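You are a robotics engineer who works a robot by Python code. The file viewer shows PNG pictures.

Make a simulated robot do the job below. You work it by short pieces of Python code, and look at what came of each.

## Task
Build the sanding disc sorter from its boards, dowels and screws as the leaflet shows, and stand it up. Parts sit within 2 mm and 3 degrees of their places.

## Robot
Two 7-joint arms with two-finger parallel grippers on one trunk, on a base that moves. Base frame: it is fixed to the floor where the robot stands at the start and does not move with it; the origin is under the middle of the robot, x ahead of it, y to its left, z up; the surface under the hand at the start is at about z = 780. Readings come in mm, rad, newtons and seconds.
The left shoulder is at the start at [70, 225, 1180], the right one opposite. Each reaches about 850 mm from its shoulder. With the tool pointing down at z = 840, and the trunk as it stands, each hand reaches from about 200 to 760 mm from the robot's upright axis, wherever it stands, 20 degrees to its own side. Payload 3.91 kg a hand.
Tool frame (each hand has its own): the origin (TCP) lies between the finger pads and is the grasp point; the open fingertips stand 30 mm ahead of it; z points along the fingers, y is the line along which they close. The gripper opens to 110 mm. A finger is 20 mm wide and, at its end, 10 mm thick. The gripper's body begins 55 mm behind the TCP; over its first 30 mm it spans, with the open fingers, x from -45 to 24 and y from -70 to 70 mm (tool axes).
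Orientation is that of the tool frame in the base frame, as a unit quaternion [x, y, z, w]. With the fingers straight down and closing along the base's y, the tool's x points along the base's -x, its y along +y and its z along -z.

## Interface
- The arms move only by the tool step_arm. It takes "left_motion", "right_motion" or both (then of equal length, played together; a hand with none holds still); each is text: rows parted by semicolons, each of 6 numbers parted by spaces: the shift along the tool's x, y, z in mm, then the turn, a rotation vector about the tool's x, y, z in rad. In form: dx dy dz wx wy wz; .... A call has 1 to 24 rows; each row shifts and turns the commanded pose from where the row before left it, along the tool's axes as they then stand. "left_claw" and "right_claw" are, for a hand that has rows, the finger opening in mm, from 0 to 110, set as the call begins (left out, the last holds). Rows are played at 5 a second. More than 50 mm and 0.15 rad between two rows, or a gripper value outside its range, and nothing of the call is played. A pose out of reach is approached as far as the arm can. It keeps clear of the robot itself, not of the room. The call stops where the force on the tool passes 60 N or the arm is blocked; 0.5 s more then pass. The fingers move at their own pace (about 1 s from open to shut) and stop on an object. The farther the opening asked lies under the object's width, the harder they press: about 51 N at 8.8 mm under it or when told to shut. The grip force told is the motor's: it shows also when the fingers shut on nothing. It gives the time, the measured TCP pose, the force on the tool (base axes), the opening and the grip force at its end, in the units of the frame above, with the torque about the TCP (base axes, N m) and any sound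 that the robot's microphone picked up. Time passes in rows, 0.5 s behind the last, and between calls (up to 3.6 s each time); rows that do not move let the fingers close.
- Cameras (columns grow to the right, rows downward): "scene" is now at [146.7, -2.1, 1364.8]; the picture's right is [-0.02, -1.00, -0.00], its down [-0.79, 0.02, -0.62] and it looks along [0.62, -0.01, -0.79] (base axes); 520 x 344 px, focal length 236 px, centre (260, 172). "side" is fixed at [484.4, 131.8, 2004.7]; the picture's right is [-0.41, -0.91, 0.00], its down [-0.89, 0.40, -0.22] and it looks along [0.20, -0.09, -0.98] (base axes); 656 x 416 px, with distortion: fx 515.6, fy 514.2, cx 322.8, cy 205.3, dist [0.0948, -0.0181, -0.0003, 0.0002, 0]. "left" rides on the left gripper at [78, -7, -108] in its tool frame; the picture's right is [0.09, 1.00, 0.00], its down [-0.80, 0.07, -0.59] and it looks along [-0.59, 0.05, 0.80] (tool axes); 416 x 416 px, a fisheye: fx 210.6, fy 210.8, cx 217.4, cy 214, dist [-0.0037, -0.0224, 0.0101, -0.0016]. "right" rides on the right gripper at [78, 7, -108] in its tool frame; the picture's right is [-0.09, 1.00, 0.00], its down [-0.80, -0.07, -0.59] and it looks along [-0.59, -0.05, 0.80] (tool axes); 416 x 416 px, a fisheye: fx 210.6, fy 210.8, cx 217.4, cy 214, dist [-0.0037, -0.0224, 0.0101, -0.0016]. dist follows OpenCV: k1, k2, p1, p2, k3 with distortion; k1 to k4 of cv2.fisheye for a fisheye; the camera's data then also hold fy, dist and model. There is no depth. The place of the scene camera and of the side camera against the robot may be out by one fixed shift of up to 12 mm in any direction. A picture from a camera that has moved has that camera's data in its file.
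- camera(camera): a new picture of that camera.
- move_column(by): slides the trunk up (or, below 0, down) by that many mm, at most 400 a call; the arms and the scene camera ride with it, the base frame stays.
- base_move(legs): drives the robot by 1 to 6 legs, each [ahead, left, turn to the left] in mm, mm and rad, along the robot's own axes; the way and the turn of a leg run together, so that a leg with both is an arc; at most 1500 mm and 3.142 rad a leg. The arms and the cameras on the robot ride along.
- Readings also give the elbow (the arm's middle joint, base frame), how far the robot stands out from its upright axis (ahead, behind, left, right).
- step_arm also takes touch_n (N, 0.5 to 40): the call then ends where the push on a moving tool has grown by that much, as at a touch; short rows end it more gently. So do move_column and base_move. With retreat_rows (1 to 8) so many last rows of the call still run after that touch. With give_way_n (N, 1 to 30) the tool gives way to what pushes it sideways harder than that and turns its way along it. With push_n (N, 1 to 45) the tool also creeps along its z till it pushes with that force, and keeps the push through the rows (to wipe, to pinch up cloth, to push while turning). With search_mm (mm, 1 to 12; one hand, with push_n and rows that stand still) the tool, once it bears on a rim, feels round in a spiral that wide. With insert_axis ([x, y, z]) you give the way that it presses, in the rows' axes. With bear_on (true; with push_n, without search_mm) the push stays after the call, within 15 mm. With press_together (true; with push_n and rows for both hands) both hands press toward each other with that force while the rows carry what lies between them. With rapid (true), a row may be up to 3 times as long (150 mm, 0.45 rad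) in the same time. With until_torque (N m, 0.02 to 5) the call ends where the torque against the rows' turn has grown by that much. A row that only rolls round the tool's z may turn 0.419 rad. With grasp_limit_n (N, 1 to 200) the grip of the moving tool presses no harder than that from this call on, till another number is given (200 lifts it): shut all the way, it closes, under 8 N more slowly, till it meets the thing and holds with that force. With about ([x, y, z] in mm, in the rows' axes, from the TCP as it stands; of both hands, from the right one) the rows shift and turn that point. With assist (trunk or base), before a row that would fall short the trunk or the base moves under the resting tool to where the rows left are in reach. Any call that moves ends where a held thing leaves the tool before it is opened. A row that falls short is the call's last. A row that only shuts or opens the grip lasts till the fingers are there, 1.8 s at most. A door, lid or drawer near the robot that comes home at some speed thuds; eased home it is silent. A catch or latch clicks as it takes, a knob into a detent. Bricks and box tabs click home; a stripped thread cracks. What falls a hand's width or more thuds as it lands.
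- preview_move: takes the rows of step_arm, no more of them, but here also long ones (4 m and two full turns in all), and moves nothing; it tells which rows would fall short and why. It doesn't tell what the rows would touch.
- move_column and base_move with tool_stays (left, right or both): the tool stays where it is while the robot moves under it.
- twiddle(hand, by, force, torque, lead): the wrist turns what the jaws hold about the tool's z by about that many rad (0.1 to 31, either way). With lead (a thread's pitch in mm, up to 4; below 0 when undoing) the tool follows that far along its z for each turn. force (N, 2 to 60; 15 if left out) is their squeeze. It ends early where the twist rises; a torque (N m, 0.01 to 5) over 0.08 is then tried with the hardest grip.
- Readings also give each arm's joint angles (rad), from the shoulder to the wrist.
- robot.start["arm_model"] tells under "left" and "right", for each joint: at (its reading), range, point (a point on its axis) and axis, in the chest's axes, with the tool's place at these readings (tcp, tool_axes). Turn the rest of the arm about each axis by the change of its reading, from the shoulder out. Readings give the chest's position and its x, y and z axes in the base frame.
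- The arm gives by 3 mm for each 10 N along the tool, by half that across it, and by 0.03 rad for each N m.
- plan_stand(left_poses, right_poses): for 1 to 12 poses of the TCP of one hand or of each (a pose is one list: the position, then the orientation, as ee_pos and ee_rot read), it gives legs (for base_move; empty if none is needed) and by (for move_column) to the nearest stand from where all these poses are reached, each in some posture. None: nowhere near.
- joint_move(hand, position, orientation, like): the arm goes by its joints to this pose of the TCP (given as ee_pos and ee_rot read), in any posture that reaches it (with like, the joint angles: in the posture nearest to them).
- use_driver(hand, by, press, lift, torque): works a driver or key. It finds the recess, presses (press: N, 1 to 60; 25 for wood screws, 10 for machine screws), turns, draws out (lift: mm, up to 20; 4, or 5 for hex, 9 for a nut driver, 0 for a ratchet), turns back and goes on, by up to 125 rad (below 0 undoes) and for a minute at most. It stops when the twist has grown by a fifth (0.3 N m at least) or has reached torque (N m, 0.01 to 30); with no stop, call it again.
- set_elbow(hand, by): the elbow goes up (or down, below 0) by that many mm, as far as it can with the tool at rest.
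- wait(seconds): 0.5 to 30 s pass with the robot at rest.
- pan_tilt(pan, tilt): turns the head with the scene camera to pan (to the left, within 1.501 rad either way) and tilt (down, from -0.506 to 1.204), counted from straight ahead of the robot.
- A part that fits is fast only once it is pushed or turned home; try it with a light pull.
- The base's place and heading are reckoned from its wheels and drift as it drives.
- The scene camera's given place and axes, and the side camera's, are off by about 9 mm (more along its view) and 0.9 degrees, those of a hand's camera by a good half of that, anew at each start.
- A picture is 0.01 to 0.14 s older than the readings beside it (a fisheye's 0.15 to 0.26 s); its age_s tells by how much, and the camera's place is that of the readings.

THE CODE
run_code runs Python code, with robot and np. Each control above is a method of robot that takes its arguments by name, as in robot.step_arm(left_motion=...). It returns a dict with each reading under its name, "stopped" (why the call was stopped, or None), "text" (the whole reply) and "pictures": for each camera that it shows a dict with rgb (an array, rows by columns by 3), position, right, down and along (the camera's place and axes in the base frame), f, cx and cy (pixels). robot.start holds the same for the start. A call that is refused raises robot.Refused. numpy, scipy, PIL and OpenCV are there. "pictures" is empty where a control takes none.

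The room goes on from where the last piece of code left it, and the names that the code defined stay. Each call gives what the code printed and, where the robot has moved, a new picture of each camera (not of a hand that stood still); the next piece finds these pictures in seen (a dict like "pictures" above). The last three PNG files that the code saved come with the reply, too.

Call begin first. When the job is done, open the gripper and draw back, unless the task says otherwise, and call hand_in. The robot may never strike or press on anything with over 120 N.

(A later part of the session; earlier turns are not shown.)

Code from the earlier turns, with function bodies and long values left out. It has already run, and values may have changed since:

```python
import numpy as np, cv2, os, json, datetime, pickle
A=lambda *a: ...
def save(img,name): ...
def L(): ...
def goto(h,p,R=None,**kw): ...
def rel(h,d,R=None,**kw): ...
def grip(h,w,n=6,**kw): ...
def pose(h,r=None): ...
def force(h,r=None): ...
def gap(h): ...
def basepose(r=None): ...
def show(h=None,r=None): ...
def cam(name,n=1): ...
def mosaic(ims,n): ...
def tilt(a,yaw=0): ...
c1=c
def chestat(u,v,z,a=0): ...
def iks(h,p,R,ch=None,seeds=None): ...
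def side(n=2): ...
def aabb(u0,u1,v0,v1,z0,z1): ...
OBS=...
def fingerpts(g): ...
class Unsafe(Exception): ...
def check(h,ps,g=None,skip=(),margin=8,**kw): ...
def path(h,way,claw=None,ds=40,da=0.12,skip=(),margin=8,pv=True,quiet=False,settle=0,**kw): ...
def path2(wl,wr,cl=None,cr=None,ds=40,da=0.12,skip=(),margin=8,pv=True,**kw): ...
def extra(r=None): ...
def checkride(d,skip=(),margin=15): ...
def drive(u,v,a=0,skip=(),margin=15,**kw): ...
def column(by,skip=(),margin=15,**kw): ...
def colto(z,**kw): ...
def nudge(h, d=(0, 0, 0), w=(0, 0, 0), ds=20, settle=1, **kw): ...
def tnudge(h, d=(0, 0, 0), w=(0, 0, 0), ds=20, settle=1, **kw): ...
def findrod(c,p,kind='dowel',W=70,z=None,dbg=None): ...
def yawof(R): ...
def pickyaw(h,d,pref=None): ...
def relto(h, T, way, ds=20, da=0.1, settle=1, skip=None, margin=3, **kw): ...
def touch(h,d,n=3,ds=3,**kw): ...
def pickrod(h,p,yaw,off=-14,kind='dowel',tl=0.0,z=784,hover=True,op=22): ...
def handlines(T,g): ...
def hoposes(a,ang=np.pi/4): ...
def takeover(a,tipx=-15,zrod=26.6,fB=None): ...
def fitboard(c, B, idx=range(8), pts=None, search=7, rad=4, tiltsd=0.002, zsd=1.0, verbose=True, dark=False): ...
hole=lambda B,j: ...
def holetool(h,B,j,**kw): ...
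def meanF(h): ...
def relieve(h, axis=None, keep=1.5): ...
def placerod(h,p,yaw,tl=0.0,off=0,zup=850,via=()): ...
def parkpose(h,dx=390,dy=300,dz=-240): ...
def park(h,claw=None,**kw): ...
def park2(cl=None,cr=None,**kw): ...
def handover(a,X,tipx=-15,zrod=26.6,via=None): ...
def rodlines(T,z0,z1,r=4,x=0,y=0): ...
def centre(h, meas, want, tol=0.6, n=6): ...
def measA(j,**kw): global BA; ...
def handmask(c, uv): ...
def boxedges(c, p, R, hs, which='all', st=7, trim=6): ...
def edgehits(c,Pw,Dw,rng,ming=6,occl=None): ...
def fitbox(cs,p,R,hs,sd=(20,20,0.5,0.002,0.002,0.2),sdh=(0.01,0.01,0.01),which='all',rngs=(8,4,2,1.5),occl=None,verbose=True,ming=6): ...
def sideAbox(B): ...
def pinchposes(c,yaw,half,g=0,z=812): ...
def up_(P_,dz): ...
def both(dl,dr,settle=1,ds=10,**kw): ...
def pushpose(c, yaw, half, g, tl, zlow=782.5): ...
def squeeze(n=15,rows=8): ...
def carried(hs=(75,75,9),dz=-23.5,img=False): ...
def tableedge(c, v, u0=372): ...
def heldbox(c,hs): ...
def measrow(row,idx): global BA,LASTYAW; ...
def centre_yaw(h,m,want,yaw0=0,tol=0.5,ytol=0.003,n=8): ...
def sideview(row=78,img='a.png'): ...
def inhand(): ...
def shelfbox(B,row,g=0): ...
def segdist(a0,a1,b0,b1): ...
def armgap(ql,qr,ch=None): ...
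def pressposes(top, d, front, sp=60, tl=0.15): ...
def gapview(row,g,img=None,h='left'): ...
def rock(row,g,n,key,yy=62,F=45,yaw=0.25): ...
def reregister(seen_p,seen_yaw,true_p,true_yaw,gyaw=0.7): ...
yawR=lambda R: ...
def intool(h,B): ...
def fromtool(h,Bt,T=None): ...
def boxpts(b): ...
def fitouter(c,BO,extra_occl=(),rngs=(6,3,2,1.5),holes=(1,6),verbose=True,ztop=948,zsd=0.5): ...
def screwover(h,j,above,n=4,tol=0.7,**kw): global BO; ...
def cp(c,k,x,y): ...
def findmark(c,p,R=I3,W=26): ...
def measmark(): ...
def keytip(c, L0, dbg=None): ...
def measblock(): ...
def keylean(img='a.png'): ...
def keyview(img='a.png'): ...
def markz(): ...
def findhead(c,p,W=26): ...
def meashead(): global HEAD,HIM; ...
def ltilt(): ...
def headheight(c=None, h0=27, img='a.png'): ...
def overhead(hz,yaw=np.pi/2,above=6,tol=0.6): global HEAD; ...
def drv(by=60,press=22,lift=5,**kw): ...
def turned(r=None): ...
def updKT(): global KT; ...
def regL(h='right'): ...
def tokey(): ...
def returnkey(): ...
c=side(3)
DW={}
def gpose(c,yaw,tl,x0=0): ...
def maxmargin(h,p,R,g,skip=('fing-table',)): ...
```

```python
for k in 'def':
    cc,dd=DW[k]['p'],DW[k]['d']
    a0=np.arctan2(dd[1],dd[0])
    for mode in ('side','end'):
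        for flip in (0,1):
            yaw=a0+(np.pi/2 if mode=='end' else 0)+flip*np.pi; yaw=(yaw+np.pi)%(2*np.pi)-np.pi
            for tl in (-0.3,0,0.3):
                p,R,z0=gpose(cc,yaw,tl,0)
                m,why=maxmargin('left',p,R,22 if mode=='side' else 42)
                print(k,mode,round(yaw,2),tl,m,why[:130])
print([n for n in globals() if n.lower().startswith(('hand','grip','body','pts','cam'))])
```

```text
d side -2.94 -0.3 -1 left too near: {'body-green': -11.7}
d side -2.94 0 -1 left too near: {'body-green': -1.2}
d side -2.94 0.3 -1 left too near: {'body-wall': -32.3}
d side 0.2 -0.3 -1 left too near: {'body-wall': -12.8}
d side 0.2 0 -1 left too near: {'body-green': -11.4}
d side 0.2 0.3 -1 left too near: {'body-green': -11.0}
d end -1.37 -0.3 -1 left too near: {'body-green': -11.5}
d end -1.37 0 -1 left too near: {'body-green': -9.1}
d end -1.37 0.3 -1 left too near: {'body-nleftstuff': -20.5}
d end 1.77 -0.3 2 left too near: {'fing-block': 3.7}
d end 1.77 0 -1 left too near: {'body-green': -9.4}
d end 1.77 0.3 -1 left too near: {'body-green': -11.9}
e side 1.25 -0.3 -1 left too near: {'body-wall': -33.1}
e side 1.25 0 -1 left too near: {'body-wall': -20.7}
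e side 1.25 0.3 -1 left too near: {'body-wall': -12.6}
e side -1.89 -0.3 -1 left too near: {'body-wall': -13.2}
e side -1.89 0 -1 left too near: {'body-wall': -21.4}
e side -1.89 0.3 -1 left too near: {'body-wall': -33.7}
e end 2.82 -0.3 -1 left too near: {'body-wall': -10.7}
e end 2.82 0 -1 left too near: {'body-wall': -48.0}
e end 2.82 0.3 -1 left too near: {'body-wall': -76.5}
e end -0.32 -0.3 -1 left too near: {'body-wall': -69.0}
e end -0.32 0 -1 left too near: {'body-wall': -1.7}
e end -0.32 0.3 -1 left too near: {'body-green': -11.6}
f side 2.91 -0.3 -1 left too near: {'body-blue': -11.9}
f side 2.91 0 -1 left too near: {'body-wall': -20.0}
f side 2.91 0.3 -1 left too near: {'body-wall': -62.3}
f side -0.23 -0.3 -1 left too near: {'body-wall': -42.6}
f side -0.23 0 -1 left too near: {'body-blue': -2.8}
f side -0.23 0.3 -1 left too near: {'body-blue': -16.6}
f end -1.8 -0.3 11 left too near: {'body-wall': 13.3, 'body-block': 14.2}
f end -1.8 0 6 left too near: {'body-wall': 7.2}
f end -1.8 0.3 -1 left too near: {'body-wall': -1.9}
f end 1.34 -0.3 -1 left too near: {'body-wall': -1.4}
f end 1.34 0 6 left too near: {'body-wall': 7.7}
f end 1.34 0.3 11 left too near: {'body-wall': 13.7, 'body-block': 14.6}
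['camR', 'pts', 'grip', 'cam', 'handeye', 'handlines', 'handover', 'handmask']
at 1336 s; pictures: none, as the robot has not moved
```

```python
def mm2(h,p,R,g,skip=('fing-table',)):
    try: check(h,[(p,R)],g=g,skip=skip,margin=30); return 30,''
    except Unsafe as e:
        s=str(e); d=eval(s[s.index('{'):]); k=min(d,key=d.get); return d[k],k
for k,y0,tls in (('d',1.77,(-0.5,-0.4,-0.3,-0.2)),('e',-0.32,(0.03,0.08,0.13,0.18,0.23)),('f',-1.8,(-0.4,-0.3,-0.2,-0.1)),('f',1.34,(0.1,0.2,0.3,0.4))):
    for dy in (-0.2,-0.1,0,0.1,0.2):
        print(k,round(y0+dy,2),[ (tl,)+mm2('left',*gpose(DW[k]['p'],y0+dy,tl)[:2],39) for tl in tls])
```

```text
d 1.57 [(-0.5, 6.4, 'body-nleftstuff'), (-0.4, 10.1, 'fing-block'), (-0.3, 10.1, 'fing-block'), (-0.2, 10.1, 'fing-block')]
d 1.67 [(-0.5, 4.9, 'body-nleftstuff'), (-0.4, 7.8, 'fing-block'), (-0.3, 7.8, 'fing-block'), (-0.2, 4.6, 'body-green')]
d 1.77 [(-0.5, 3.7, 'body-nleftstuff'), (-0.4, 5.1, 'fing-block'), (-0.3, 5.2, 'fing-block'), (-0.2, -2.2, 'body-green')]
d 1.87 [(-0.5, 2.4, 'fing-block'), (-0.4, 2.1, 'fing-block'), (-0.3, -0.1, 'body-green'), (-0.2, -8.7, 'body-green')]
d 1.97 [(-0.5, -0.6, 'fing-block'), (-0.4, -0.4, 'fing-block'), (-0.3, -6.7, 'body-green'), (-0.2, -11.1, 'body-green')]
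e -0.52 [(0.03, -0.2, 'body-wall'), (0.08, 3.4, 'body-wall'), (0.13, 0.5, 'body-green'), (0.18, -4.9, 'body-green'), (0.23, -10.0, 'body-green')]
e -0.42 [(0.03, 3.0, 'body-wall'), (0.08, 4.9, 'body-green'), (0.13, -1.0, 'body-green'), (0.18, -6.6, 'body-green'), (0.23, -11.9, 'body-green')]
e -0.32 [(0.03, 4.0, 'body-wall'), (0.08, 2.8, 'body-green'), (0.13, -3.3, 'body-green'), (0.18, -8.6, 'body-green'), (0.23, -10.5, 'body-green')]
e -0.22 [(0.03, 4.4, 'body-wall'), (0.08, 5.1, 'body-green'), (0.13, -1.8, 'body-blue'), (0.18, -1.5, 'body-blue'), (0.23, -1.5, 'body-blue')]
e -0.12 [(0.03, 4.7, 'body-wall'), (0.08, 6.0, 'body-blue'), (0.13, -1.4, 'body-blue'), (0.18, -8.6, 'body-blue'), (0.23, -12.5, 'body-blue')]
f -2.0 [(-0.4, 8.3, 'body-block'), (-0.3, 9.9, 'body-block'), (-0.2, 13.3, 'body-block'), (-0.1, 10.4, 'body-wall')]
f -1.9 [(-0.4, 11.3, 'body-block'), (-0.3, 12.4, 'body-block'), (-0.2, 12.2, 'body-wall'), (-0.1, 9.4, 'body-wall')]
f -1.8 [(-0.4, 14.3, 'body-block'), (-0.3, 13.2, 'body-wall'), (-0.2, 11.2, 'body-wall'), (-0.1, 9.2, 'body-wall')]
f -1.7 [(-0.4, 13.1, 'body-wall'), (-0.3, 11.9, 'body-wall'), (-0.2, 10.8, 'body-wall'), (-0.1, 9.7, 'body-wall')]
f -1.6 [(-0.4, 11.6, 'body-wall'), (-0.3, 11.4, 'body-wall'), (-0.2, 11.1, 'body-wall'), (-0.1, 10.9, 'body-wall')]
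f 1.14 [(0.1, 11.2, 'body-wall'), (0.2, 12.9, 'body-block'), (0.3, 9.3, 'body-block'), (0.4, 8.8, 'body-block')]
f 1.24 [(0.1, 10.1, 'body-wall'), (0.2, 12.9, 'body-wall'), (0.3, 12.2, 'body-block'), (0.4, 11.6, 'body-block')]
f 1.34 [(0.1, 9.6, 'body-wall'), (0.2, 11.6, 'body-wall'), (0.3, 13.7, 'body-wall'), (0.4, 14.3, 'body-block')]
f 1.44 [(0.1, 9.9, 'body-wall'), (0.2, 11.0, 'body-wall'), (0.3, 12.2, 'body-wall'), (0.4, 13.4, 'body-wall')]
f 1.54 [(0.1, 10.9, 'body-wall'), (0.2, 11.2, 'body-wall'), (0.3, 11.4, 'body-wall'), (0.4, 11.7, 'body-wall')]
at 1336 s; pictures: none, as the robot has not moved
```

```python
GP={}
GP['d']=gpose(DW['d']['p'],1.62,-0.33,0)[:2]
GP['f']=gpose(DW['f']['p'],1.34,0.3,0)[:2]
for yaw in (1.35,1.45,1.57):
    for tl in (-0.1,0,0.1):
        for uu,g in ((862,92),(866,84)):
            p,R,z0=gpose(A(uu,588-(894-uu)*np.cos(yaw)/np.sin(yaw)*-1,784),yaw,tl,0)
            print(yaw,tl,uu,g,p.round(0),mm2('right',p,R,g))
GP['e']=gpose(A(863,592,784),1.45,0,0)[:2]
for bv,a in ((740,0.25),(780,0),(780,0.15),(820,0)):
    for cz in (1150,1220,1290):
        ch=chestat(105,bv,cz,a)
        out=[]
        for k in 'def':
            for dz in (0,130):
                s=iks('right',GP[k][0]+A(0,0,dz),GP[k][1],ch)
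                out.append(round(max([x[1] for x in s]),2) if len(s) else None)
        print(bv,a,cz,out)
```

```text
1.35 -0.1 862 92 [863. 598. 812.] (4.7, 'body-green')
1.35 -0.1 866 84 [867. 597. 812.] (4.5, 'body-wall')
1.35 0 862 92 [862. 595. 811.] (8.6, 'body-green')
1.35 0 866 84 [866. 594. 811.] (7.4, 'body-wall')
1.35 0.1 862 92 [861. 592. 812.] (8.0, 'fing-block')
1.35 0.1 866 84 [865. 592. 812.] (9.3, 'body-wall')
1.45 -0.1 862 92 [862. 595. 812.] (4.6, 'body-green')
1.45 -0.1 866 84 [866. 594. 812.] (7.0, 'body-wall')
1.45 0 862 92 [862. 592. 811.] (9.2, 'fing-block')
1.45 0 866 84 [866. 591. 811.] (8.6, 'body-wall')
1.45 0.1 862 92 [862. 589. 812.] (8.5, 'fing-block')
1.45 0.1 866 84 [866. 589. 812.] (9.6, 'body-wall')
1.57 -0.1 862 92 [862. 591. 812.] (10.0, 'fing-block')
1.57 -0.1 866 84 [866. 591. 812.] (11.0, 'body-wall')
1.57 0 862 92 [862. 588. 811.] (10.0, 'fing-block')
1.57 0 866 84 [866. 588. 811.] (11.0, 'body-wall')
1.57 0.1 862 92 [862. 585. 812.] (10.0, 'fing-block')
1.57 0.1 866 84 [866. 585. 812.] (11.0, 'body-wall')
740 0.25 1150 [0.13, 0.2, 0.31, 0.25, 0.33, None]
740 0.25 1220 [None, 0.29, None, 0.3, None, 0.31]
740 0.25 1290 [None, None, None, 0.3, None, 0.33]
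780 0 1150 [None, None, None, None, None, None]
780 0 1220 [None, None, None, None, None, None]
780 0 1290 [None, None, None, None, None, None]
780 0.15 1150 [None, 0.25, None, 0.27, None, 0.28]
780 0.15 1220 [None, 0.21, None, 0.12, None, 0.25]
780 0.15 1290 [None, None, None, None, None, None]
820 0 1150 [None, None, None, None, None, None]
820 0 1220 [None, None, None, None, None, None]
820 0 1290 [None, None, None, None, None, None]
at 1336 s; pictures: none, as the robot has not moved
```

```python
print(L().keys())
print(L()['text'][-900:])
GL={}
GL['d']=gpose(DW['d']['p'],-1.52,0.3,0)[:2]
GL['d2']=gpose(DW['d']['p'],1.62,-0.33,0)[:2]
GL['f']=gpose(DW['f']['p'],-1.8,-0.3,0)[:2]
GL['e']=gpose(A(864,588,784),-1.6,0,0)[:2]
for k in GL: print(k,mm2('left',*GL[k],88 if k=='e' else 39))
for bu,bv,a in ((170,400,0),(200,400,0),(200,400,-0.2),(112,500,-0.3)):
    for cz in (1180,1250,1320):
        ch=chestat(bu,bv,cz,a)
        out=[]
        for k in GL:
            for dz in (0,130):
                s=iks('left',GL[k][0]+A(0,0,dz),GL[k][1],ch)
                out.append(round(max([x[1] for x in s]),2) if len(s) else None)
        print(bu,bv,a,cz,out)
```

```text
dict_keys(['stopped', 'text', 't', 'left_ee_pos', 'left_ee_rot', 'left_contact_force', 'left_moment', 'left_finger_gap', 'left_finger_force', 'left_joint angles', 'left_elbow', 'right_ee_pos', 'right_ee_rot', 'right_contact_force', 'right_moment', 'right_finger_gap', 'right_finger_force', 'right_joint angles', 'right_elbow', 'trunk travel left (down, up)', 'robot x, y, heading', 'stands out', 'chest position', 'chest axes', 'head pan, tilt', 'pictures'])
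36.1
left_ee_pos: [595.7, 821.9, 1142.5]
left_ee_rot: [0.365, 0.893, -0.219, 0.147]
left_contact_force: [-0.1, -0.2, -1.0]
left_moment: [0.0, 0.02, -0.01]
left_finger_gap: 49.6
left_finger_force: 0.2
left_joint angles: [1.923, 1.749, -1.672, 2.272, -1.337, 0.408, 1.644]
left_elbow: [327.9, 1111.9, 1307.3]
right_ee_pos: [498.3, 232.3, 1082.2]
right_ee_rot: [-0.168, 0.95, 0.185, 0.19]
right_contact_force: [0.0, 0.0, -0.3]
right_moment: [0.0, -0.01, 0.01]
right_finger_gap: 22.5
right_finger_force: 0.2
right_joint angles: [2.121, 1.663, -2.108, 2.157, -1.168, 0.283, 1.569]
right_elbow: [131.9, 79.4, 1304.5]
trunk travel left (down, up): [-817.0, 123.0]
robot x, y, heading: [178.5, 601.9, -0.214]
stands out: [433.0, 265.0, 590.0, 593.0]
chest position: [181.2, 604.8, 1320.3]
chest axes: [[0.9771, -0.2128, -0.0023], [0.2128, 0.9771, 0.0], [0.0022, -0.0005, 1.0]]
head pan, tilt: [-0.002, 0.949]
d (-19.2, 'body-nleftstuff')
d2 (9.0, 'fing-block')
f (13.2, 'body-wall')
e (12.3, 'body-wall')
170 400 0 1180 [0.33, 0.18, 0.41, 0.11, 0.23, 0.27, 0.32, 0.29]
170 400 0 1250 [0.27, 0.23, 0.24, 0.3, None, 0.28, None, 0.31]
170 400 0 1320 [None, 0.33, None, 0.38, None, 0.11, None, 0.31]
200 400 0 1180 [0.34, 0.23, 0.34, 0.28, 0.32, 0.06, 0.37, 0.18]
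200 400 0 1250 [0.36, 0.29, 0.41, 0.3, 0.27, 0.3, 0.35, 0.29]
200 400 0 1320 [0.11, 0.35, None, 0.4, None, 0.32, None, 0.37]
200 400 -0.2 1180 [0.34, 0.18, 0.37, 0.26, 0.25, 0.07, 0.24, 0.15]
200 400 -0.2 1250 [0.44, 0.26, 0.4, 0.35, 0.51, 0.1, 0.37, 0.2]
200 400 -0.2 1320 [0.4, 0.35, 0.55, 0.37, 0.37, 0.29, 0.38, 0.29]
112 500 -0.3 1180 [0.41, 0.22, 0.48, 0.28, None, 0.28, 0.32, 0.31]
112 500 -0.3 1250 [0.35, 0.29, 0.39, 0.32, None, 0.21, None, 0.31]
112 500 -0.3 1320 [None, 0.4, None, 0.47, None, None, None, 0.31]
at 1336 s; pictures: none, as the robot has not moved
```

```python
p,R=parkpose('right',dx=250,dy=380,dz=-170)
r=goto('right',p,R)
r=drive(90,395,-0.0)
r=colto(1280)
r=goto('left',A(560,640,960),tilt(0,-0.6),claw=22)
regL('left'); regL('left')
show()
```

```text
board [530.57 641.44 797.49] yaw -0.0092 normal [-0.0018, -0.0005, 1.0] holes [0, 1, 2, 3, 4, 6, 7] px 0.04
frame shift [0.63 0.36 0.  ] 0.0045
board [531.2  641.8  797.47] yaw -0.0046 normal [-0.0017, -0.0004, 1.0] holes [0, 1, 2, 3, 4, 6, 7] px 0.03
frame shift [-0.  0.  0.] 0.0009
left p [562.7  641.41 961.8 ] z [0.001, 0.004, -1.0] y [0.559, 0.829, 0.004] F [0.2 0.6 0.4] M [-0.01  0.02  0.  ] gap 21.7 0.1 q [ 1.75  0.85 -1.99  1.77 -1.27  0.06  1.88]
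right p [ 345.17   18.23 1112.6 ] z [0.205, 0.46, -0.864] y [-0.564, 0.777, 0.28] F [-0.4 -0.4  0.2] M [ 0.02 -0.01  0.01] gap 22.5 0.0 q [ 1.59  2.2  -1.31  2.33 -1.47  0.63  1.25]
base [88.095, 396.85, 0.007] chest z 1281.1 t 1342.9
at 1343 s; pictures: scene, right, left, side
```

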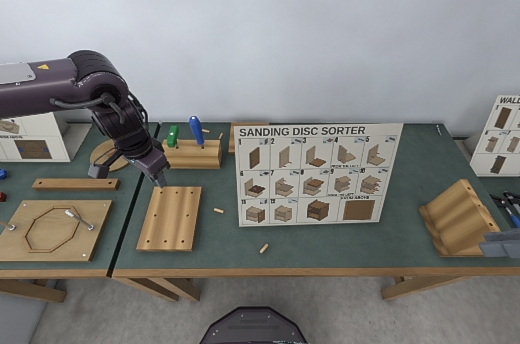

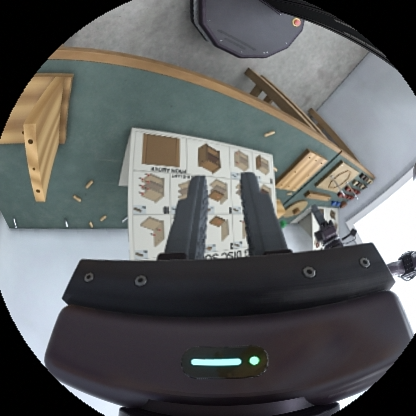

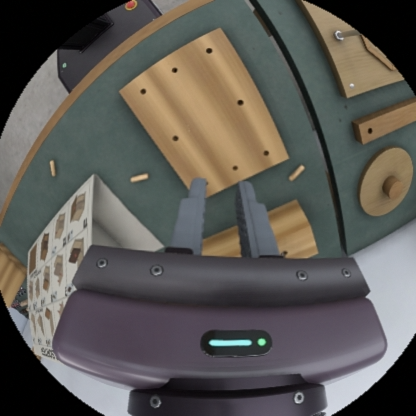

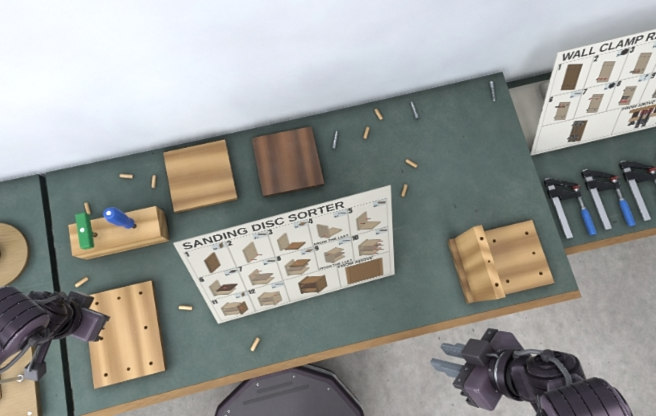

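```python
OBS['sideL']=aabb(431,632,566,717,780,798)
print(mm2('left',*gpose(DW['c']['p'],-1.16,0,0)[:2],22))
r=pickrod('left',DW['c']['p'],-1.16,off=0)
show()
```

```text
(-1.2, 'body-nleftstuff')
rod at [667.23 721.95 784.  ] yaw -1.16 len 33.0 wid 9.3
touch True 0.4
gap 6.1 6.1 51.3
left p [667.4  723.11 851.6 ] z [-0.002, 0.005, -1.0] y [0.918, 0.397, 0.001] F [-0.3  0.8 -0.7] M [ 0.02 -0.04 -0.02] gap 6.1 51.3 q [ 1.51  0.6  -2.12  1.03 -1.03  0.24  0.92]
right p [ 346.74   18.06 1111.3 ] z [0.205, 0.46, -0.864] y [-0.564, 0.777, 0.28] F [ 0.6 -0.5  0.5] M [-0.03 -0.05 -0.01] gap 22.5 0.0 q [ 1.58  2.2  -1.29  2.33 -1.46  0.63  1.25]
base [88.095, 396.85, 0.007] chest z 1278.7 t 1351.6
at 1352 s; pictures: scene, left, side
```

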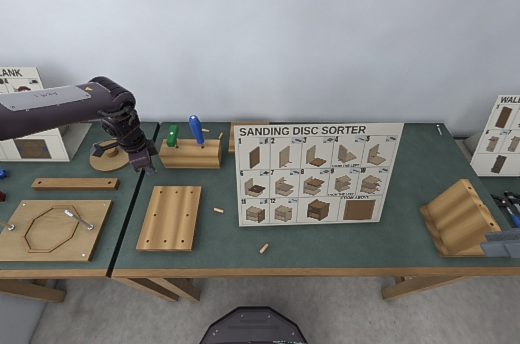

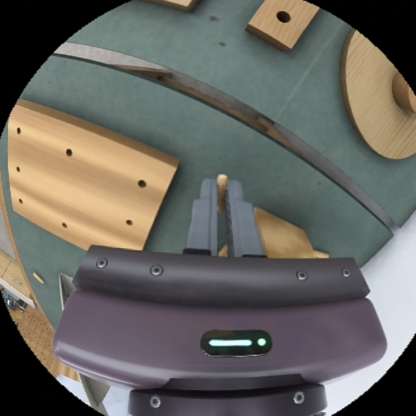

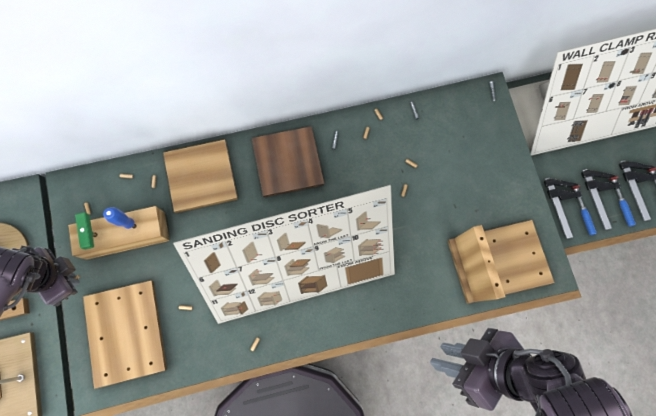

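```python
r=rel('left',(0,0,50),skip=('nleftstuff',),margin=2)
r=placerod('left',A(440,420,784),0,zup=880)
show()
```

```text
SHORT left [ 4.61 -0.32 -3.8 ] 0.009
placed True [436.62 421.08 851.8 ]
left p [436.62 421.08 851.8 ] z [0.004, 0.004, -1.0] y [-0.006, 1.0, 0.004] F [-0.6 -0.4  0.7] M [ 0.03 -0.01  0.  ] gap 19.9 0.1 q [ 1.2   0.33 -1.72  1.79 -1.38 -0.41  3.02]
right p [ 346.61   17.73 1111.2 ] z [0.206, 0.462, -0.862] y [-0.564, 0.776, 0.281] F [-0.3  0.  -0.4] M [ 0.02  0.   -0.03] gap 22.5 0.1 q [ 1.59  2.2  -1.28  2.33 -1.47  0.64  1.26]
base [88.095, 396.85, 0.007] chest z 1275.9 t 1361.1
at 1361 s; pictures: scene, left, side
```

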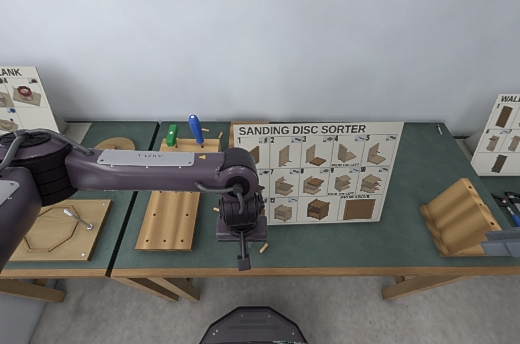

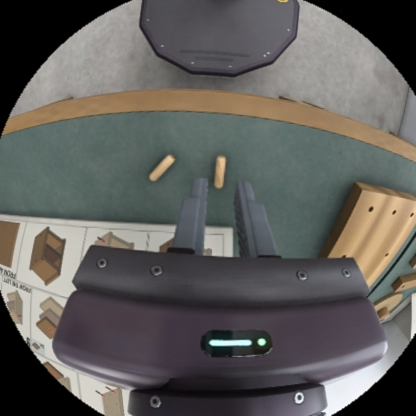

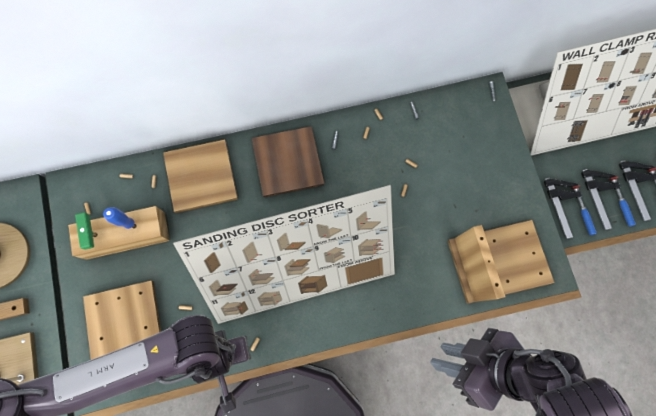

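```python
r=path('left',[(A(440,470,900),tilt(0,-0.5)),(A(470,620,1040),tilt(0,-1.57))],claw=39)
r=drive(200,390,-0.15)
print(basepose())
r=goto('left',A(600,640,1040),tilt(0,-1.0))
regL('left')
p,R=GL['f']
r=path('left',[(A(700,640,1050),tilt(0,-1.57)),(A(860,560,1040),tilt(0,-1.7)),(p+A(0,0,110),R)])
c=cam('left',2)
for k in 'def':
    f_=findrod(c,DW[k]['p']); print(k,None if f_ is None else (f_['p'].round(1),f_['d'].round(2),round(f_['len'],1)))
show()
```

```text
[200.58 391.68  -0.15]
board [530.41 641.06 796.73] yaw -0.0097 normal [-0.0001, -0.0, 1.0] holes [0, 1, 2, 3, 4, 5, 6, 7] px 0.06
frame shift [0.79 0.74 0.  ] 0.005
d (array([836. , 688.1, 784. ]), array([-0.99, -0.11,  0.  ]), np.float64(31.5))
e (array([895.8, 589.7, 784. ]), array([0.3 , 0.95, 0.  ]), np.float64(31.5))
f (array([867.8, 528.9, 784. ]), array([-0.97,  0.23,  0.  ]), np.float64(31.8))
left p [865.11 518.41 922.7 ] z [0.068, 0.285, -0.956] y [0.974, -0.226, 0.002] F [-0.1  0.9  0. ] M [0.02 0.02 0.  ] gap 38.8 0.0 q [ 1.66  0.11 -2.37  0.79 -1.22  0.35  0.65]
right p [ 396.39  -23.71 1111.9 ] z [0.276, 0.423, -0.863] y [-0.438, 0.855, 0.279] F [0.1 0.4 0. ] M [-0.01 -0.    0.04] gap 22.5 0.0 q [ 1.57  2.2  -1.25  2.34 -1.47  0.65  1.26]
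base [202.528, 390.759, -0.149] chest z 1272.4 t 1372.4
at 1372 s; pictures: scene, right, left, side
```

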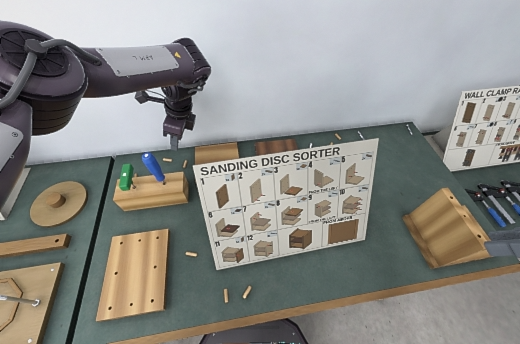

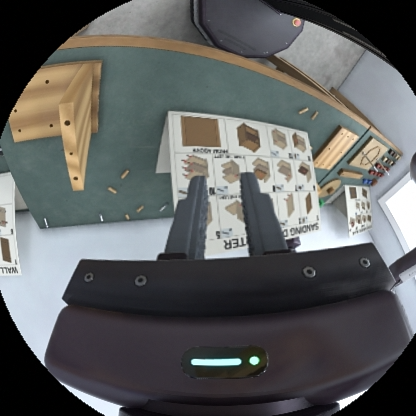

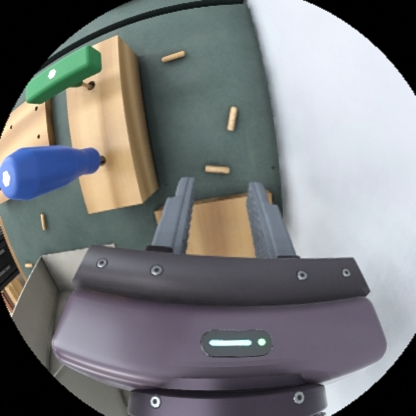

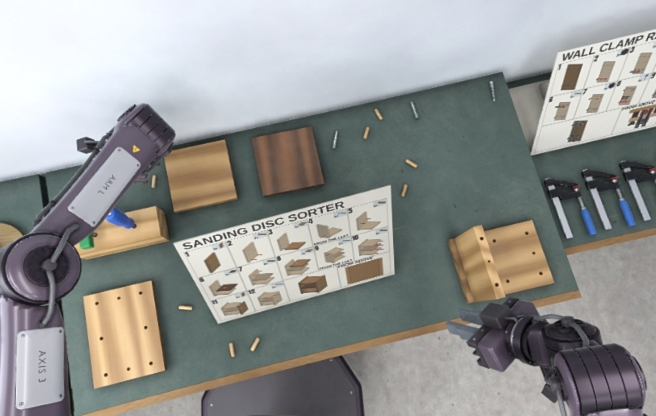

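```python
OBS['shA']=aabb(776,928,341,493,780,798); OBS['dark']=aabb(765,917,126,278,780,798)
for k in 'def': 
    f_=findrod(c,DW[k]['p']); f_.pop('im'); DW[k]=f_
r=column(-40,tool_stays='left')
def pickat(h,p,R,op,up=40,margin=4,skip=()):
    sk=('fing-table',)+tuple(skip)
    r=path(h,[(p+A(0,0,up),R)],claw=op,skip=sk,margin=margin,settle=1)
    e=p+A(0,0,up)-pose(h)[0]; print('err',e.round(1))
    check(h,[(p,R)],g=op,skip=sk,margin=margin)
    nudge(h,A(e[0],e[1],0))
    r=touch(h,(0,0,p[2]-pose(h)[0][2]-3),n=3)
    print('touch',r['stopped'],(pose(h)[0]-p).round(1),force(h).round(1))
    return r
p,R,z0=gpose(DW['f']['p'],-1.8,-0.3,-4); print(p,z0,mm2('left',p,R,39))
r=pickat('left',p,R,39)
show()
```

```text
[866.72 524.41 812.42] 28.50641237273586 (10.2, 'body-wall')
err [ 0.5 -1.  -0.7]
Traceback (most recent call last):
  File "code111", line 15, in <module>
    r=pickat('left',p,R,39)
  File "code111", line 12, in pickat
    print('touch',r['stopped'],(pose(h)[0]-p).round(1),force(h).round(1))
                  ~^^^^^^^^^^^
TypeError: 'bool' object is not subscriptable
at 1380 s; pictures: scene, right, left, side
```

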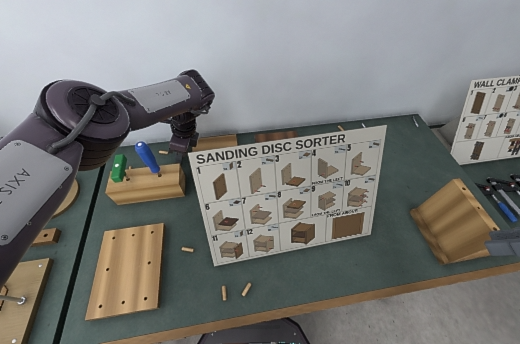

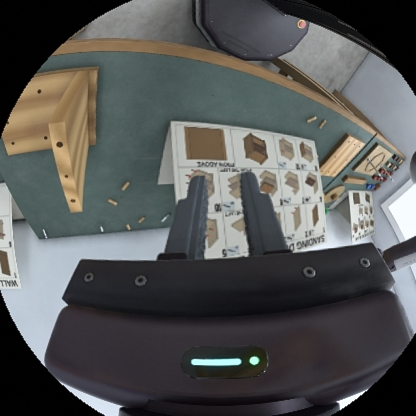

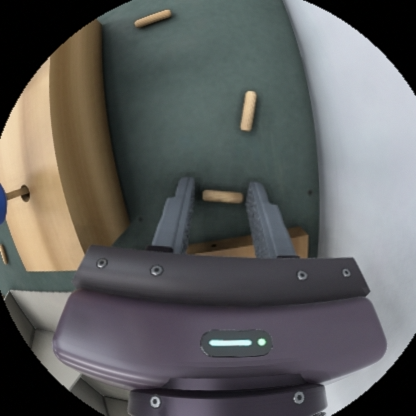

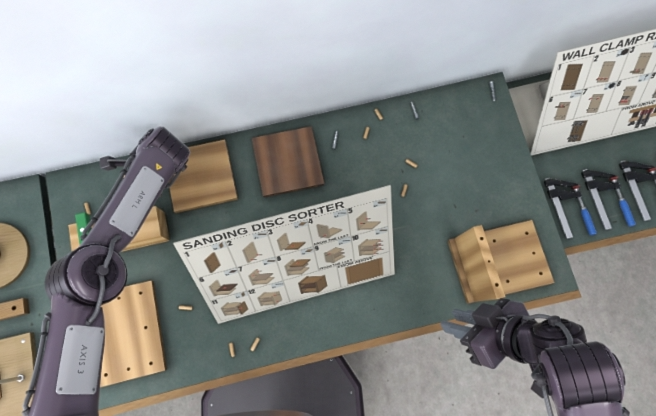

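```python
print((pose('left')[0]-p).round(1),force('left').round(1))
def pickat(h,p,R,op,up=40,margin=4,skip=()):
    sk=('fing-table',)+tuple(skip)
    r=path(h,[(p+A(0,0,up),R)],claw=op,skip=sk,margin=margin,settle=1)
    e=p+A(0,0,up)-pose(h)[0]; print('err',e.round(1))
    check(h,[(p,R)],g=op,skip=sk,margin=margin)
    nudge(h,A(e[0],e[1],0))
    t=touch(h,(0,0,p[2]-pose(h)[0][2]-3),n=3)
    print('touch',t,(pose(h)[0]-p).round(1),force(h).round(1))
    nudge(h,(0,0,1.0 if t else 0))
    print((pose(h)[0]-p).round(1),force(h).round(1))
nudge('left',(0,0,1.2)); print((pose('left')[0]-p).round(1),force('left').round(1))
grip('left',24); print(gap('left'))
nudge('left',(0,0,40)); print(gap('left'),force('left').round(1))
```

```text
[-2.2 -0.9 -1.1] [ 0.1 -0.4  0.5]
[-0.1 -2.   0.4] [-1.  -0.2 -1. ]
28.8
28.8 [-0.   0.2 -0.5]
at 1383 s; pictures: scene, left, side
```

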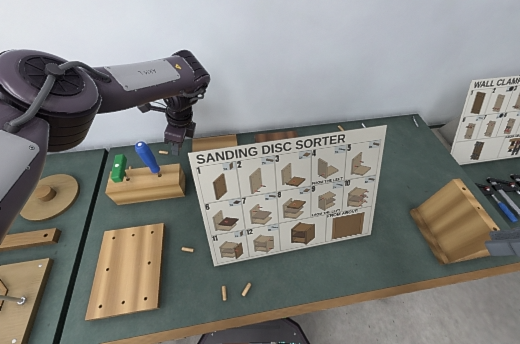

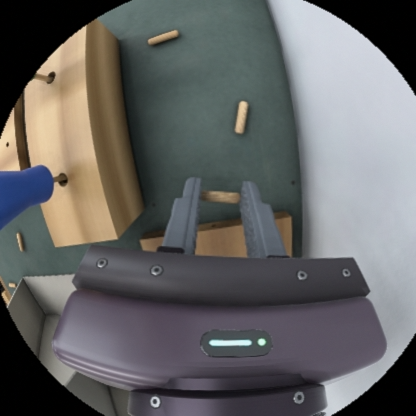

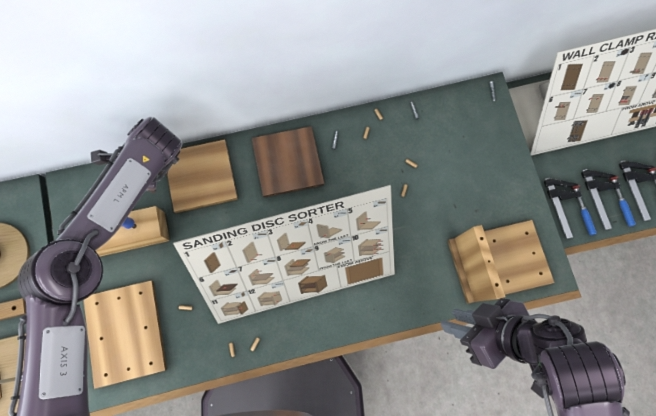

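```python
def layend(h,uv,yaw,zt,op,zup=870):
    r=goto(h,A(uv[0],uv[1],zup),tilt(0,yaw))
    r=goto(h,A(uv[0],uv[1],zt+8),tilt(0,yaw),skip=('fing-table',),margin=4,settle=1)
    t=touch(h,(0,0,-13),n=2.5,ds=2); print('touch',t,pose(h)[0].round(1),force(h).round(1))
    nudge(h,(0,0,0.6)); grip(h,op); nudge(h,(0,0,45))
r=path('left',[(A(862,530,930),tilt(-0.3,-1.8)),(A(855,570,1030),tilt(0,-1.57)),(A(640,610,1030),tilt(0,-1.57)),(A(480,540,960),tilt(0,-1.57))])
print(gap('left'))
layend('left',(462,474),-1.57,812.5,38)
show()
```

```text
Traceback (most recent call last):
  File "code113", line 6, in <module>
    r=path('left',[(A(862,530,930),tilt(-0.3,-1.8)),(A(855,570,1030),tilt(0,-1.57)),(A(640,610,1030),tilt(0,-1.57)),(A(480,540,960),tilt(0,-1.57))])
Unsafe: left hand would fall short: row 16, 17 (row 16: joint 4, 5 at its end (1 is at the shoulder); short by 26.0 mm and 0.0 rad; the last pose is in reach with the trunk moved by 100.0 mm; with assist the robot looks for a place from which the rows are in reach)
at 1383 s; pictures: scene, side
```

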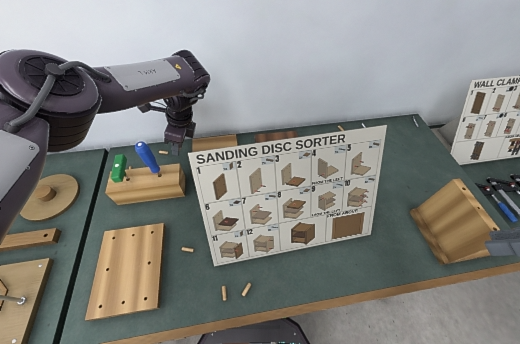

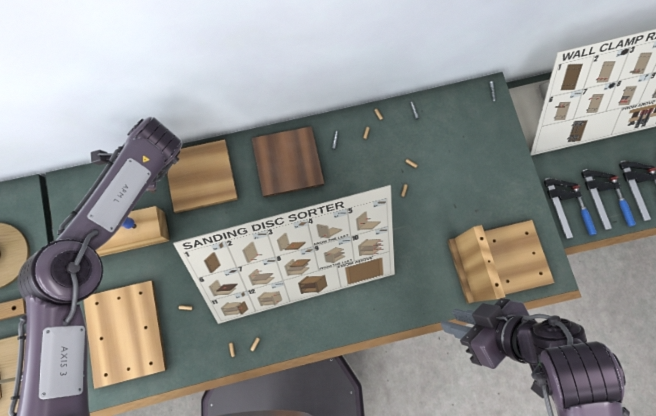

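```python
r=path('left',[(A(862,530,930),tilt(-0.3,-1.8)),(A(855,570,1030),tilt(0,-1.57)),(A(720,610,1030),tilt(0,-1.57))])
r=drive(90,390,-0.15)
r=path('left',[(A(560,570,930),tilt(0,-1.57))])
print(gap('left'))
layend('left',(462,474),-1.57,812.5,38)
show()
```

```text
28.8
touch True [464.2 475.  812.8] [0.4 0.6 1.7]
left p [463.93 474.71 859.7 ] z [-0.0, 0.003, -1.0] y [1.0, -0.005, -0.0] F [0.3 0.7 0.4] M [-0.03 -0.02 -0.02] gap 37.8 0.1 q [ 1.71  0.65 -2.15  2.11 -1.09 -0.15  1.54]
right p [ 283.54  -27.07 1072.5 ] z [0.274, 0.423, -0.864] y [-0.438, 0.855, 0.279] F [-0.4 -0.6  0.5] M [ 0.02 -0.01  0.02] gap 22.5 0.1 q [ 1.55  2.2  -1.25  2.33 -1.45  0.65  1.26]
base [90.308, 390.919, -0.147] chest z 1234.5 t 1397.2
at 1397 s; pictures: scene, right, left, side
```

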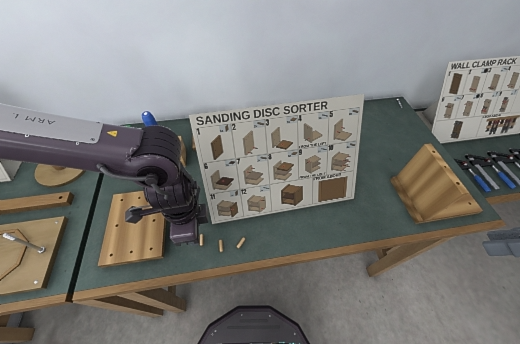

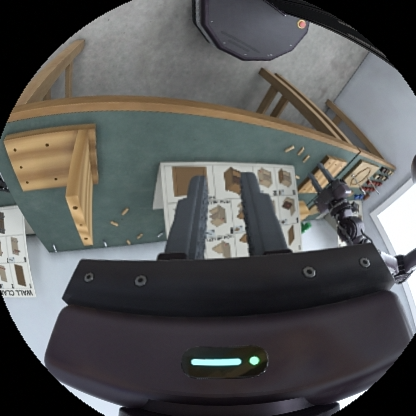

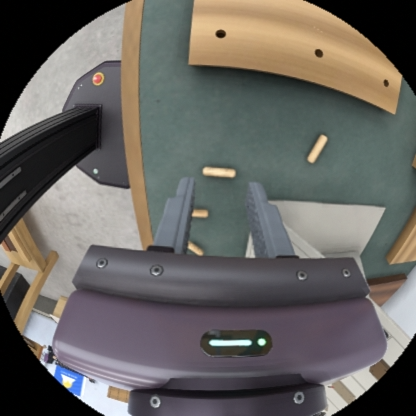

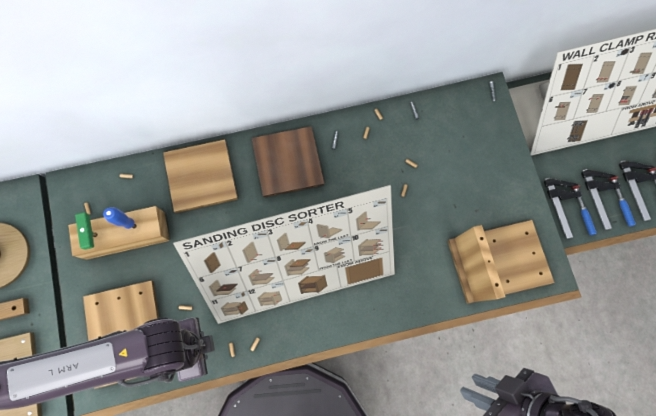

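```python
r=path('left',[(A(560,570,930),tilt(0,-1.57)),(A(640,610,1030),tilt(0,-1.57))],claw=90)
r=drive(200,390,-0.15)
r=path('left',[(A(860,595,1030),tilt(0,-1.7)),(A(860,595,925),tilt(0,-1.7))])
c=cam('left',2)
for k in 'de':
    f_=findrod(c,DW[k]['p']); print(k,None if f_ is None else (f_['p'].round(1),f_['d'].round(2),round(f_['len'],1)))
    f_.pop('im'); DW[k]=f_
R=tilt(0.0,-1.7)
p,R,z0=gpose(DW['e']['p']-R[:,1]*32,-1.7,0,0); print(p,mm2('left',p,R,90))
```

```text
d (array([834.3, 687.7, 784. ]), array([-0.99, -0.11,  0.  ]), np.float64(32.1))
e (array([893.9, 588.7, 784. ]), array([0.3 , 0.95, 0.  ]), np.float64(32.0))
[862.17 592.83 810.8 ] (10.4, 'fing-block')
at 1403 s; pictures: scene, right, left, side
```

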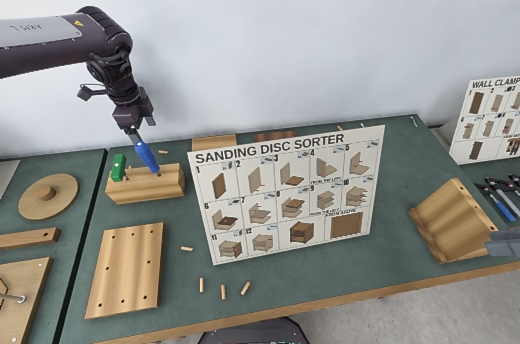

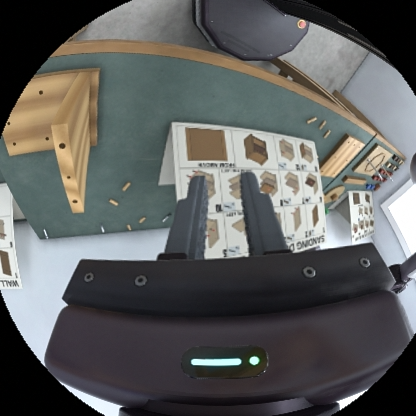

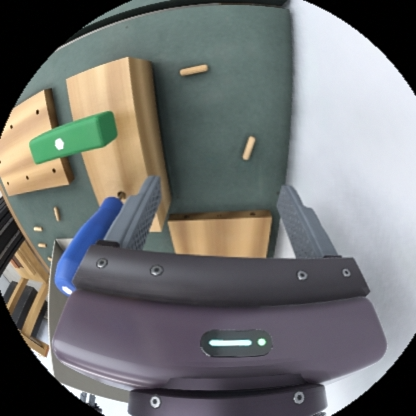

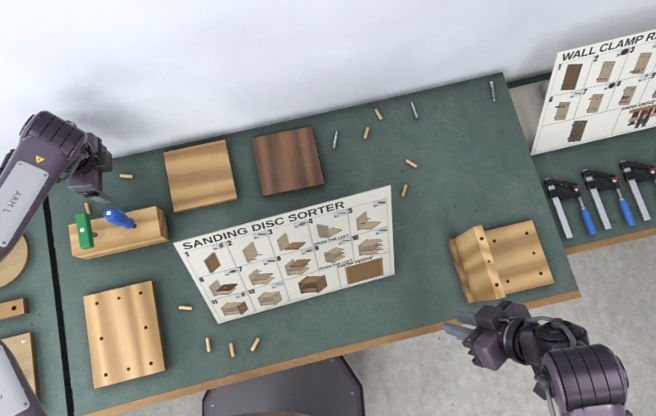

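```python
p=p+A(1,0,0)
pickat('left',p,R,88,up=70)
c1=cam('left',1)
grip('left',50); c2=cam('left',1)
grip('left',0); print(gap('left')); c3=cam('left',1)
save(mosaic([c1['rgb'],c2['rgb'],c3['rgb']],3),'a.png')
```

```text
err [-2.1 -0.8 -0.6]
Traceback (most recent call last):
  File "code116", line 2, in <module>
    pickat('left',p,R,88,up=70)
    ~~~~~~^^^^^^^^^^^^^^^^^^^^^
  File "code112", line 8, in pickat
    t=touch(h,(0,0,p[2]-pose(h)[0][2]-3),n=3)
Refused: the rows must be a list of 1 to 24 entries
at 1406 s; pictures: scene, left, side
```

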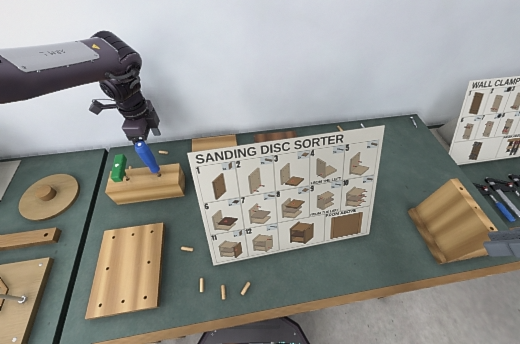

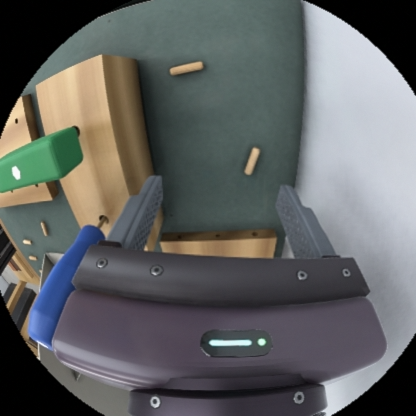

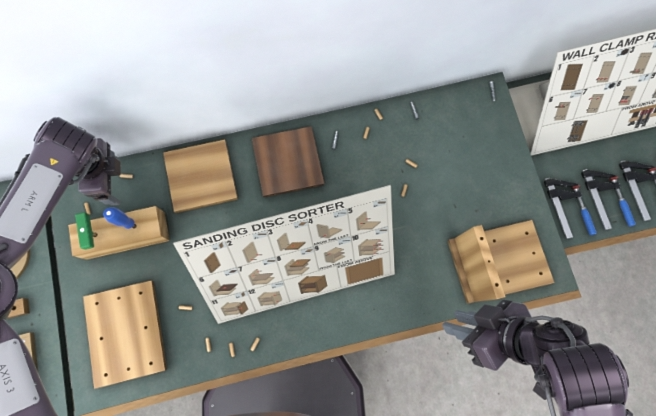

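```python
t=touch('left',(0,0,-35),n=3); print(t,(pose('left')[0]-p).round(1))
t=touch('left',(0,0,p[2]-pose('left')[0][2]-3),n=3); print(t,(pose('left')[0]-p).round(1),force('left').round(1))
if pose('left')[0][2]<p[2]+2:
    nudge('left',(0,0,1.2)); print((pose('left')[0]-p).round(1),force('left').round(1))
    c1=cam('left',1)
    grip('left',50); c2=cam('left',1)
    grip('left',0); print(gap('left')); c3=cam('left',1)
    save(mosaic([c1['rgb'],c2['rgb'],c3['rgb']],3),'a.png')
```

```text
False [-0.7  0.8 37.2]
True [-0.  -0.2 -1.5] [ 0.2 -0.6  0.2]
[-1.5 -0.5  0.4] [-1.   0.2  0.6]
6.2
at 1417 s; pictures: scene, left, side, a.png
```

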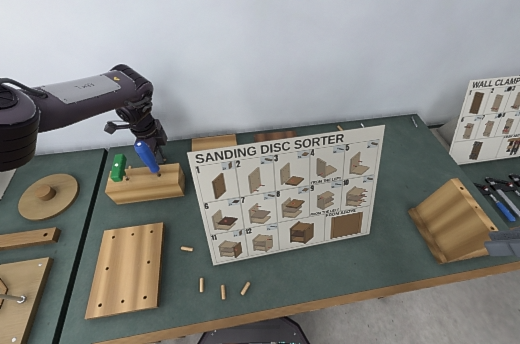

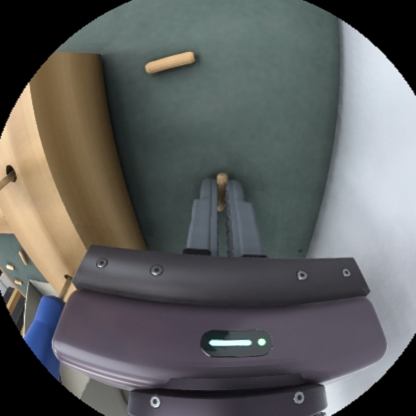

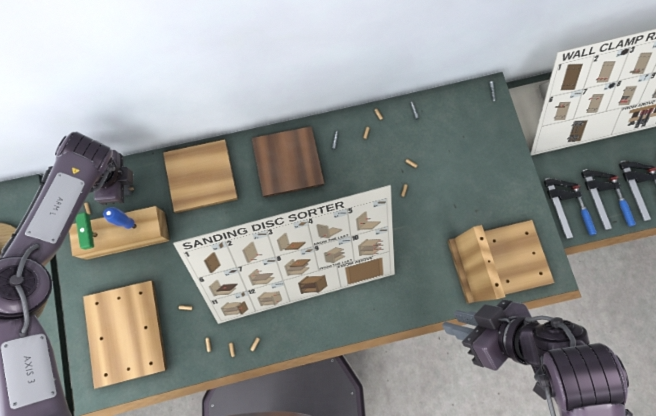

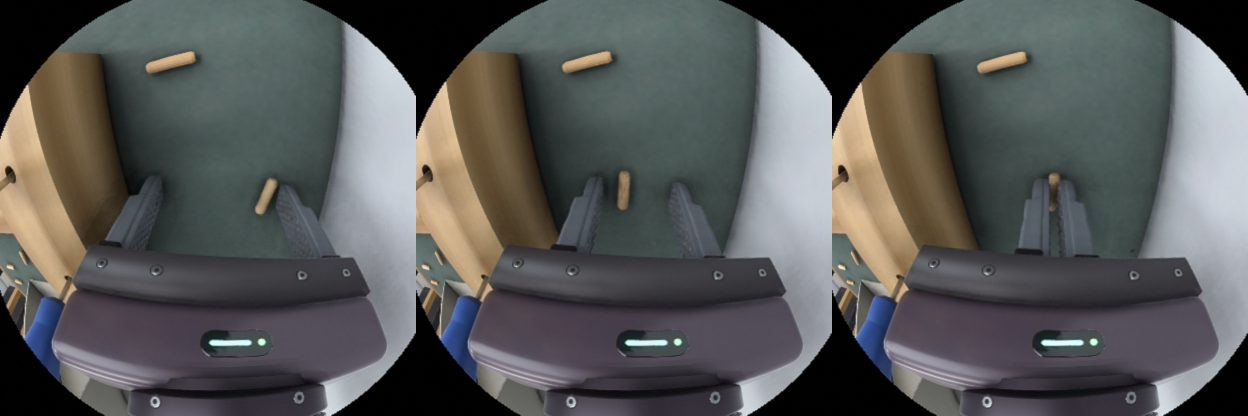

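```python
t=touch('left',(0,0,40),n=6); print(t)
r=path('left',[(A(860,593,1030),tilt(0,-1.7)),(A(720,610,1030),tilt(0,-1.57))])
r=drive(90,390,-0.15)
r=path('left',[(A(560,570,930),tilt(0,-1.0))])
print(gap('left'))
r=placerod('left',A(440,525,784),-0.3,zup=880)
r=path('left',[(A(560,570,930),tilt(0,-1.57)),(A(640,610,1030),tilt(0,-1.57))],claw=39)
r=drive(200,390,-0.15)
r=path('left',[(A(835,680,1030),tilt(0,-1.5)),(A(838,690,940),tilt(0.33,-1.5))],skip=('nleftstuff',))
c=cam('left',2)
f_=findrod(c,DW['d']['p']); print(None if f_ is None else (f_['p'].round(1),f_['d'].round(2),round(f_['len'],1)))
for yaw in (-1.46,-1.57,-1.65):
  for tl in (0.25,0.33,0.4):
    p,R,z0=gpose(f_['p'],yaw,tl,4); print(yaw,tl,p.round(0),mm2('left',p,R,39,skip=('fing-table','nleftstuff')))
```

```text
False
6.2
placed True [440.05 523.44 851.7 ]
(array([833.8, 685.3, 784. ]), array([-0.99, -0.1 ,  0.  ]), np.float64(32.2))
-1.46 0.25 [833. 688. 812.] (5.0, 'body-green')
-1.46 0.33 [833. 691. 812.] (5.7, 'fing-block')
-1.46 0.4 [833. 693. 812.] (5.7, 'fing-block')
-1.57 0.25 [834. 688. 812.] (8.3, 'fing-block')
-1.57 0.33 [834. 691. 812.] (8.3, 'fing-block')
-1.57 0.4 [834. 693. 812.] (8.3, 'fing-block')
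-1.65 0.25 [834. 688. 812.] (7.8, 'body-green')
-1.65 0.33 [834. 691. 812.] (8.1, 'fing-block')
-1.65 0.4 [834. 693. 812.] (8.3, 'fing-block')
at 1441 s; pictures: scene, left, side
```

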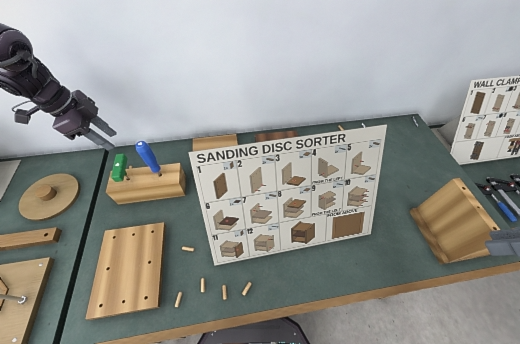

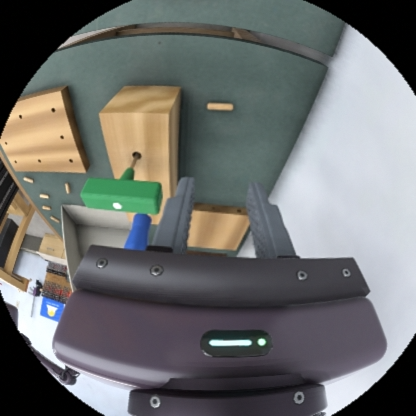

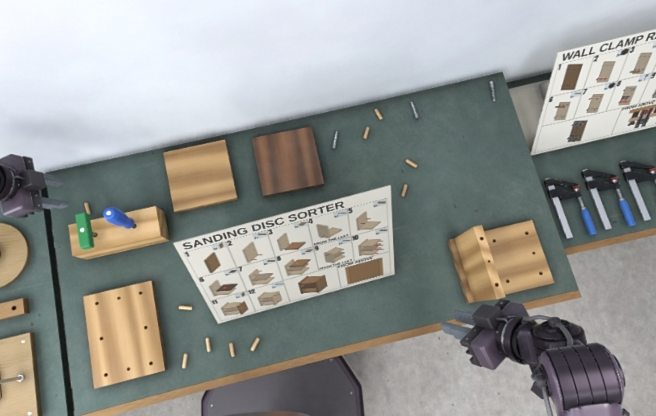

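```python
p,R,z0=gpose(f_['p'],-1.55,0.33,4)
r=path('left',[(p+A(0,0,85),R)],skip=('nleftstuff',))
pickat('left',p,R,39,up=55,skip=('nleftstuff',))
```

```text
err [-0.6  0.6 -0.2]
touch False [ 0.4 -0.5 -1.5] [-0.4  0.6  0.6]
[ 0.4 -0.5 -1.5] [ 0.1 -0.4  0.7]
at 1448 s; pictures: scene, left, side
```

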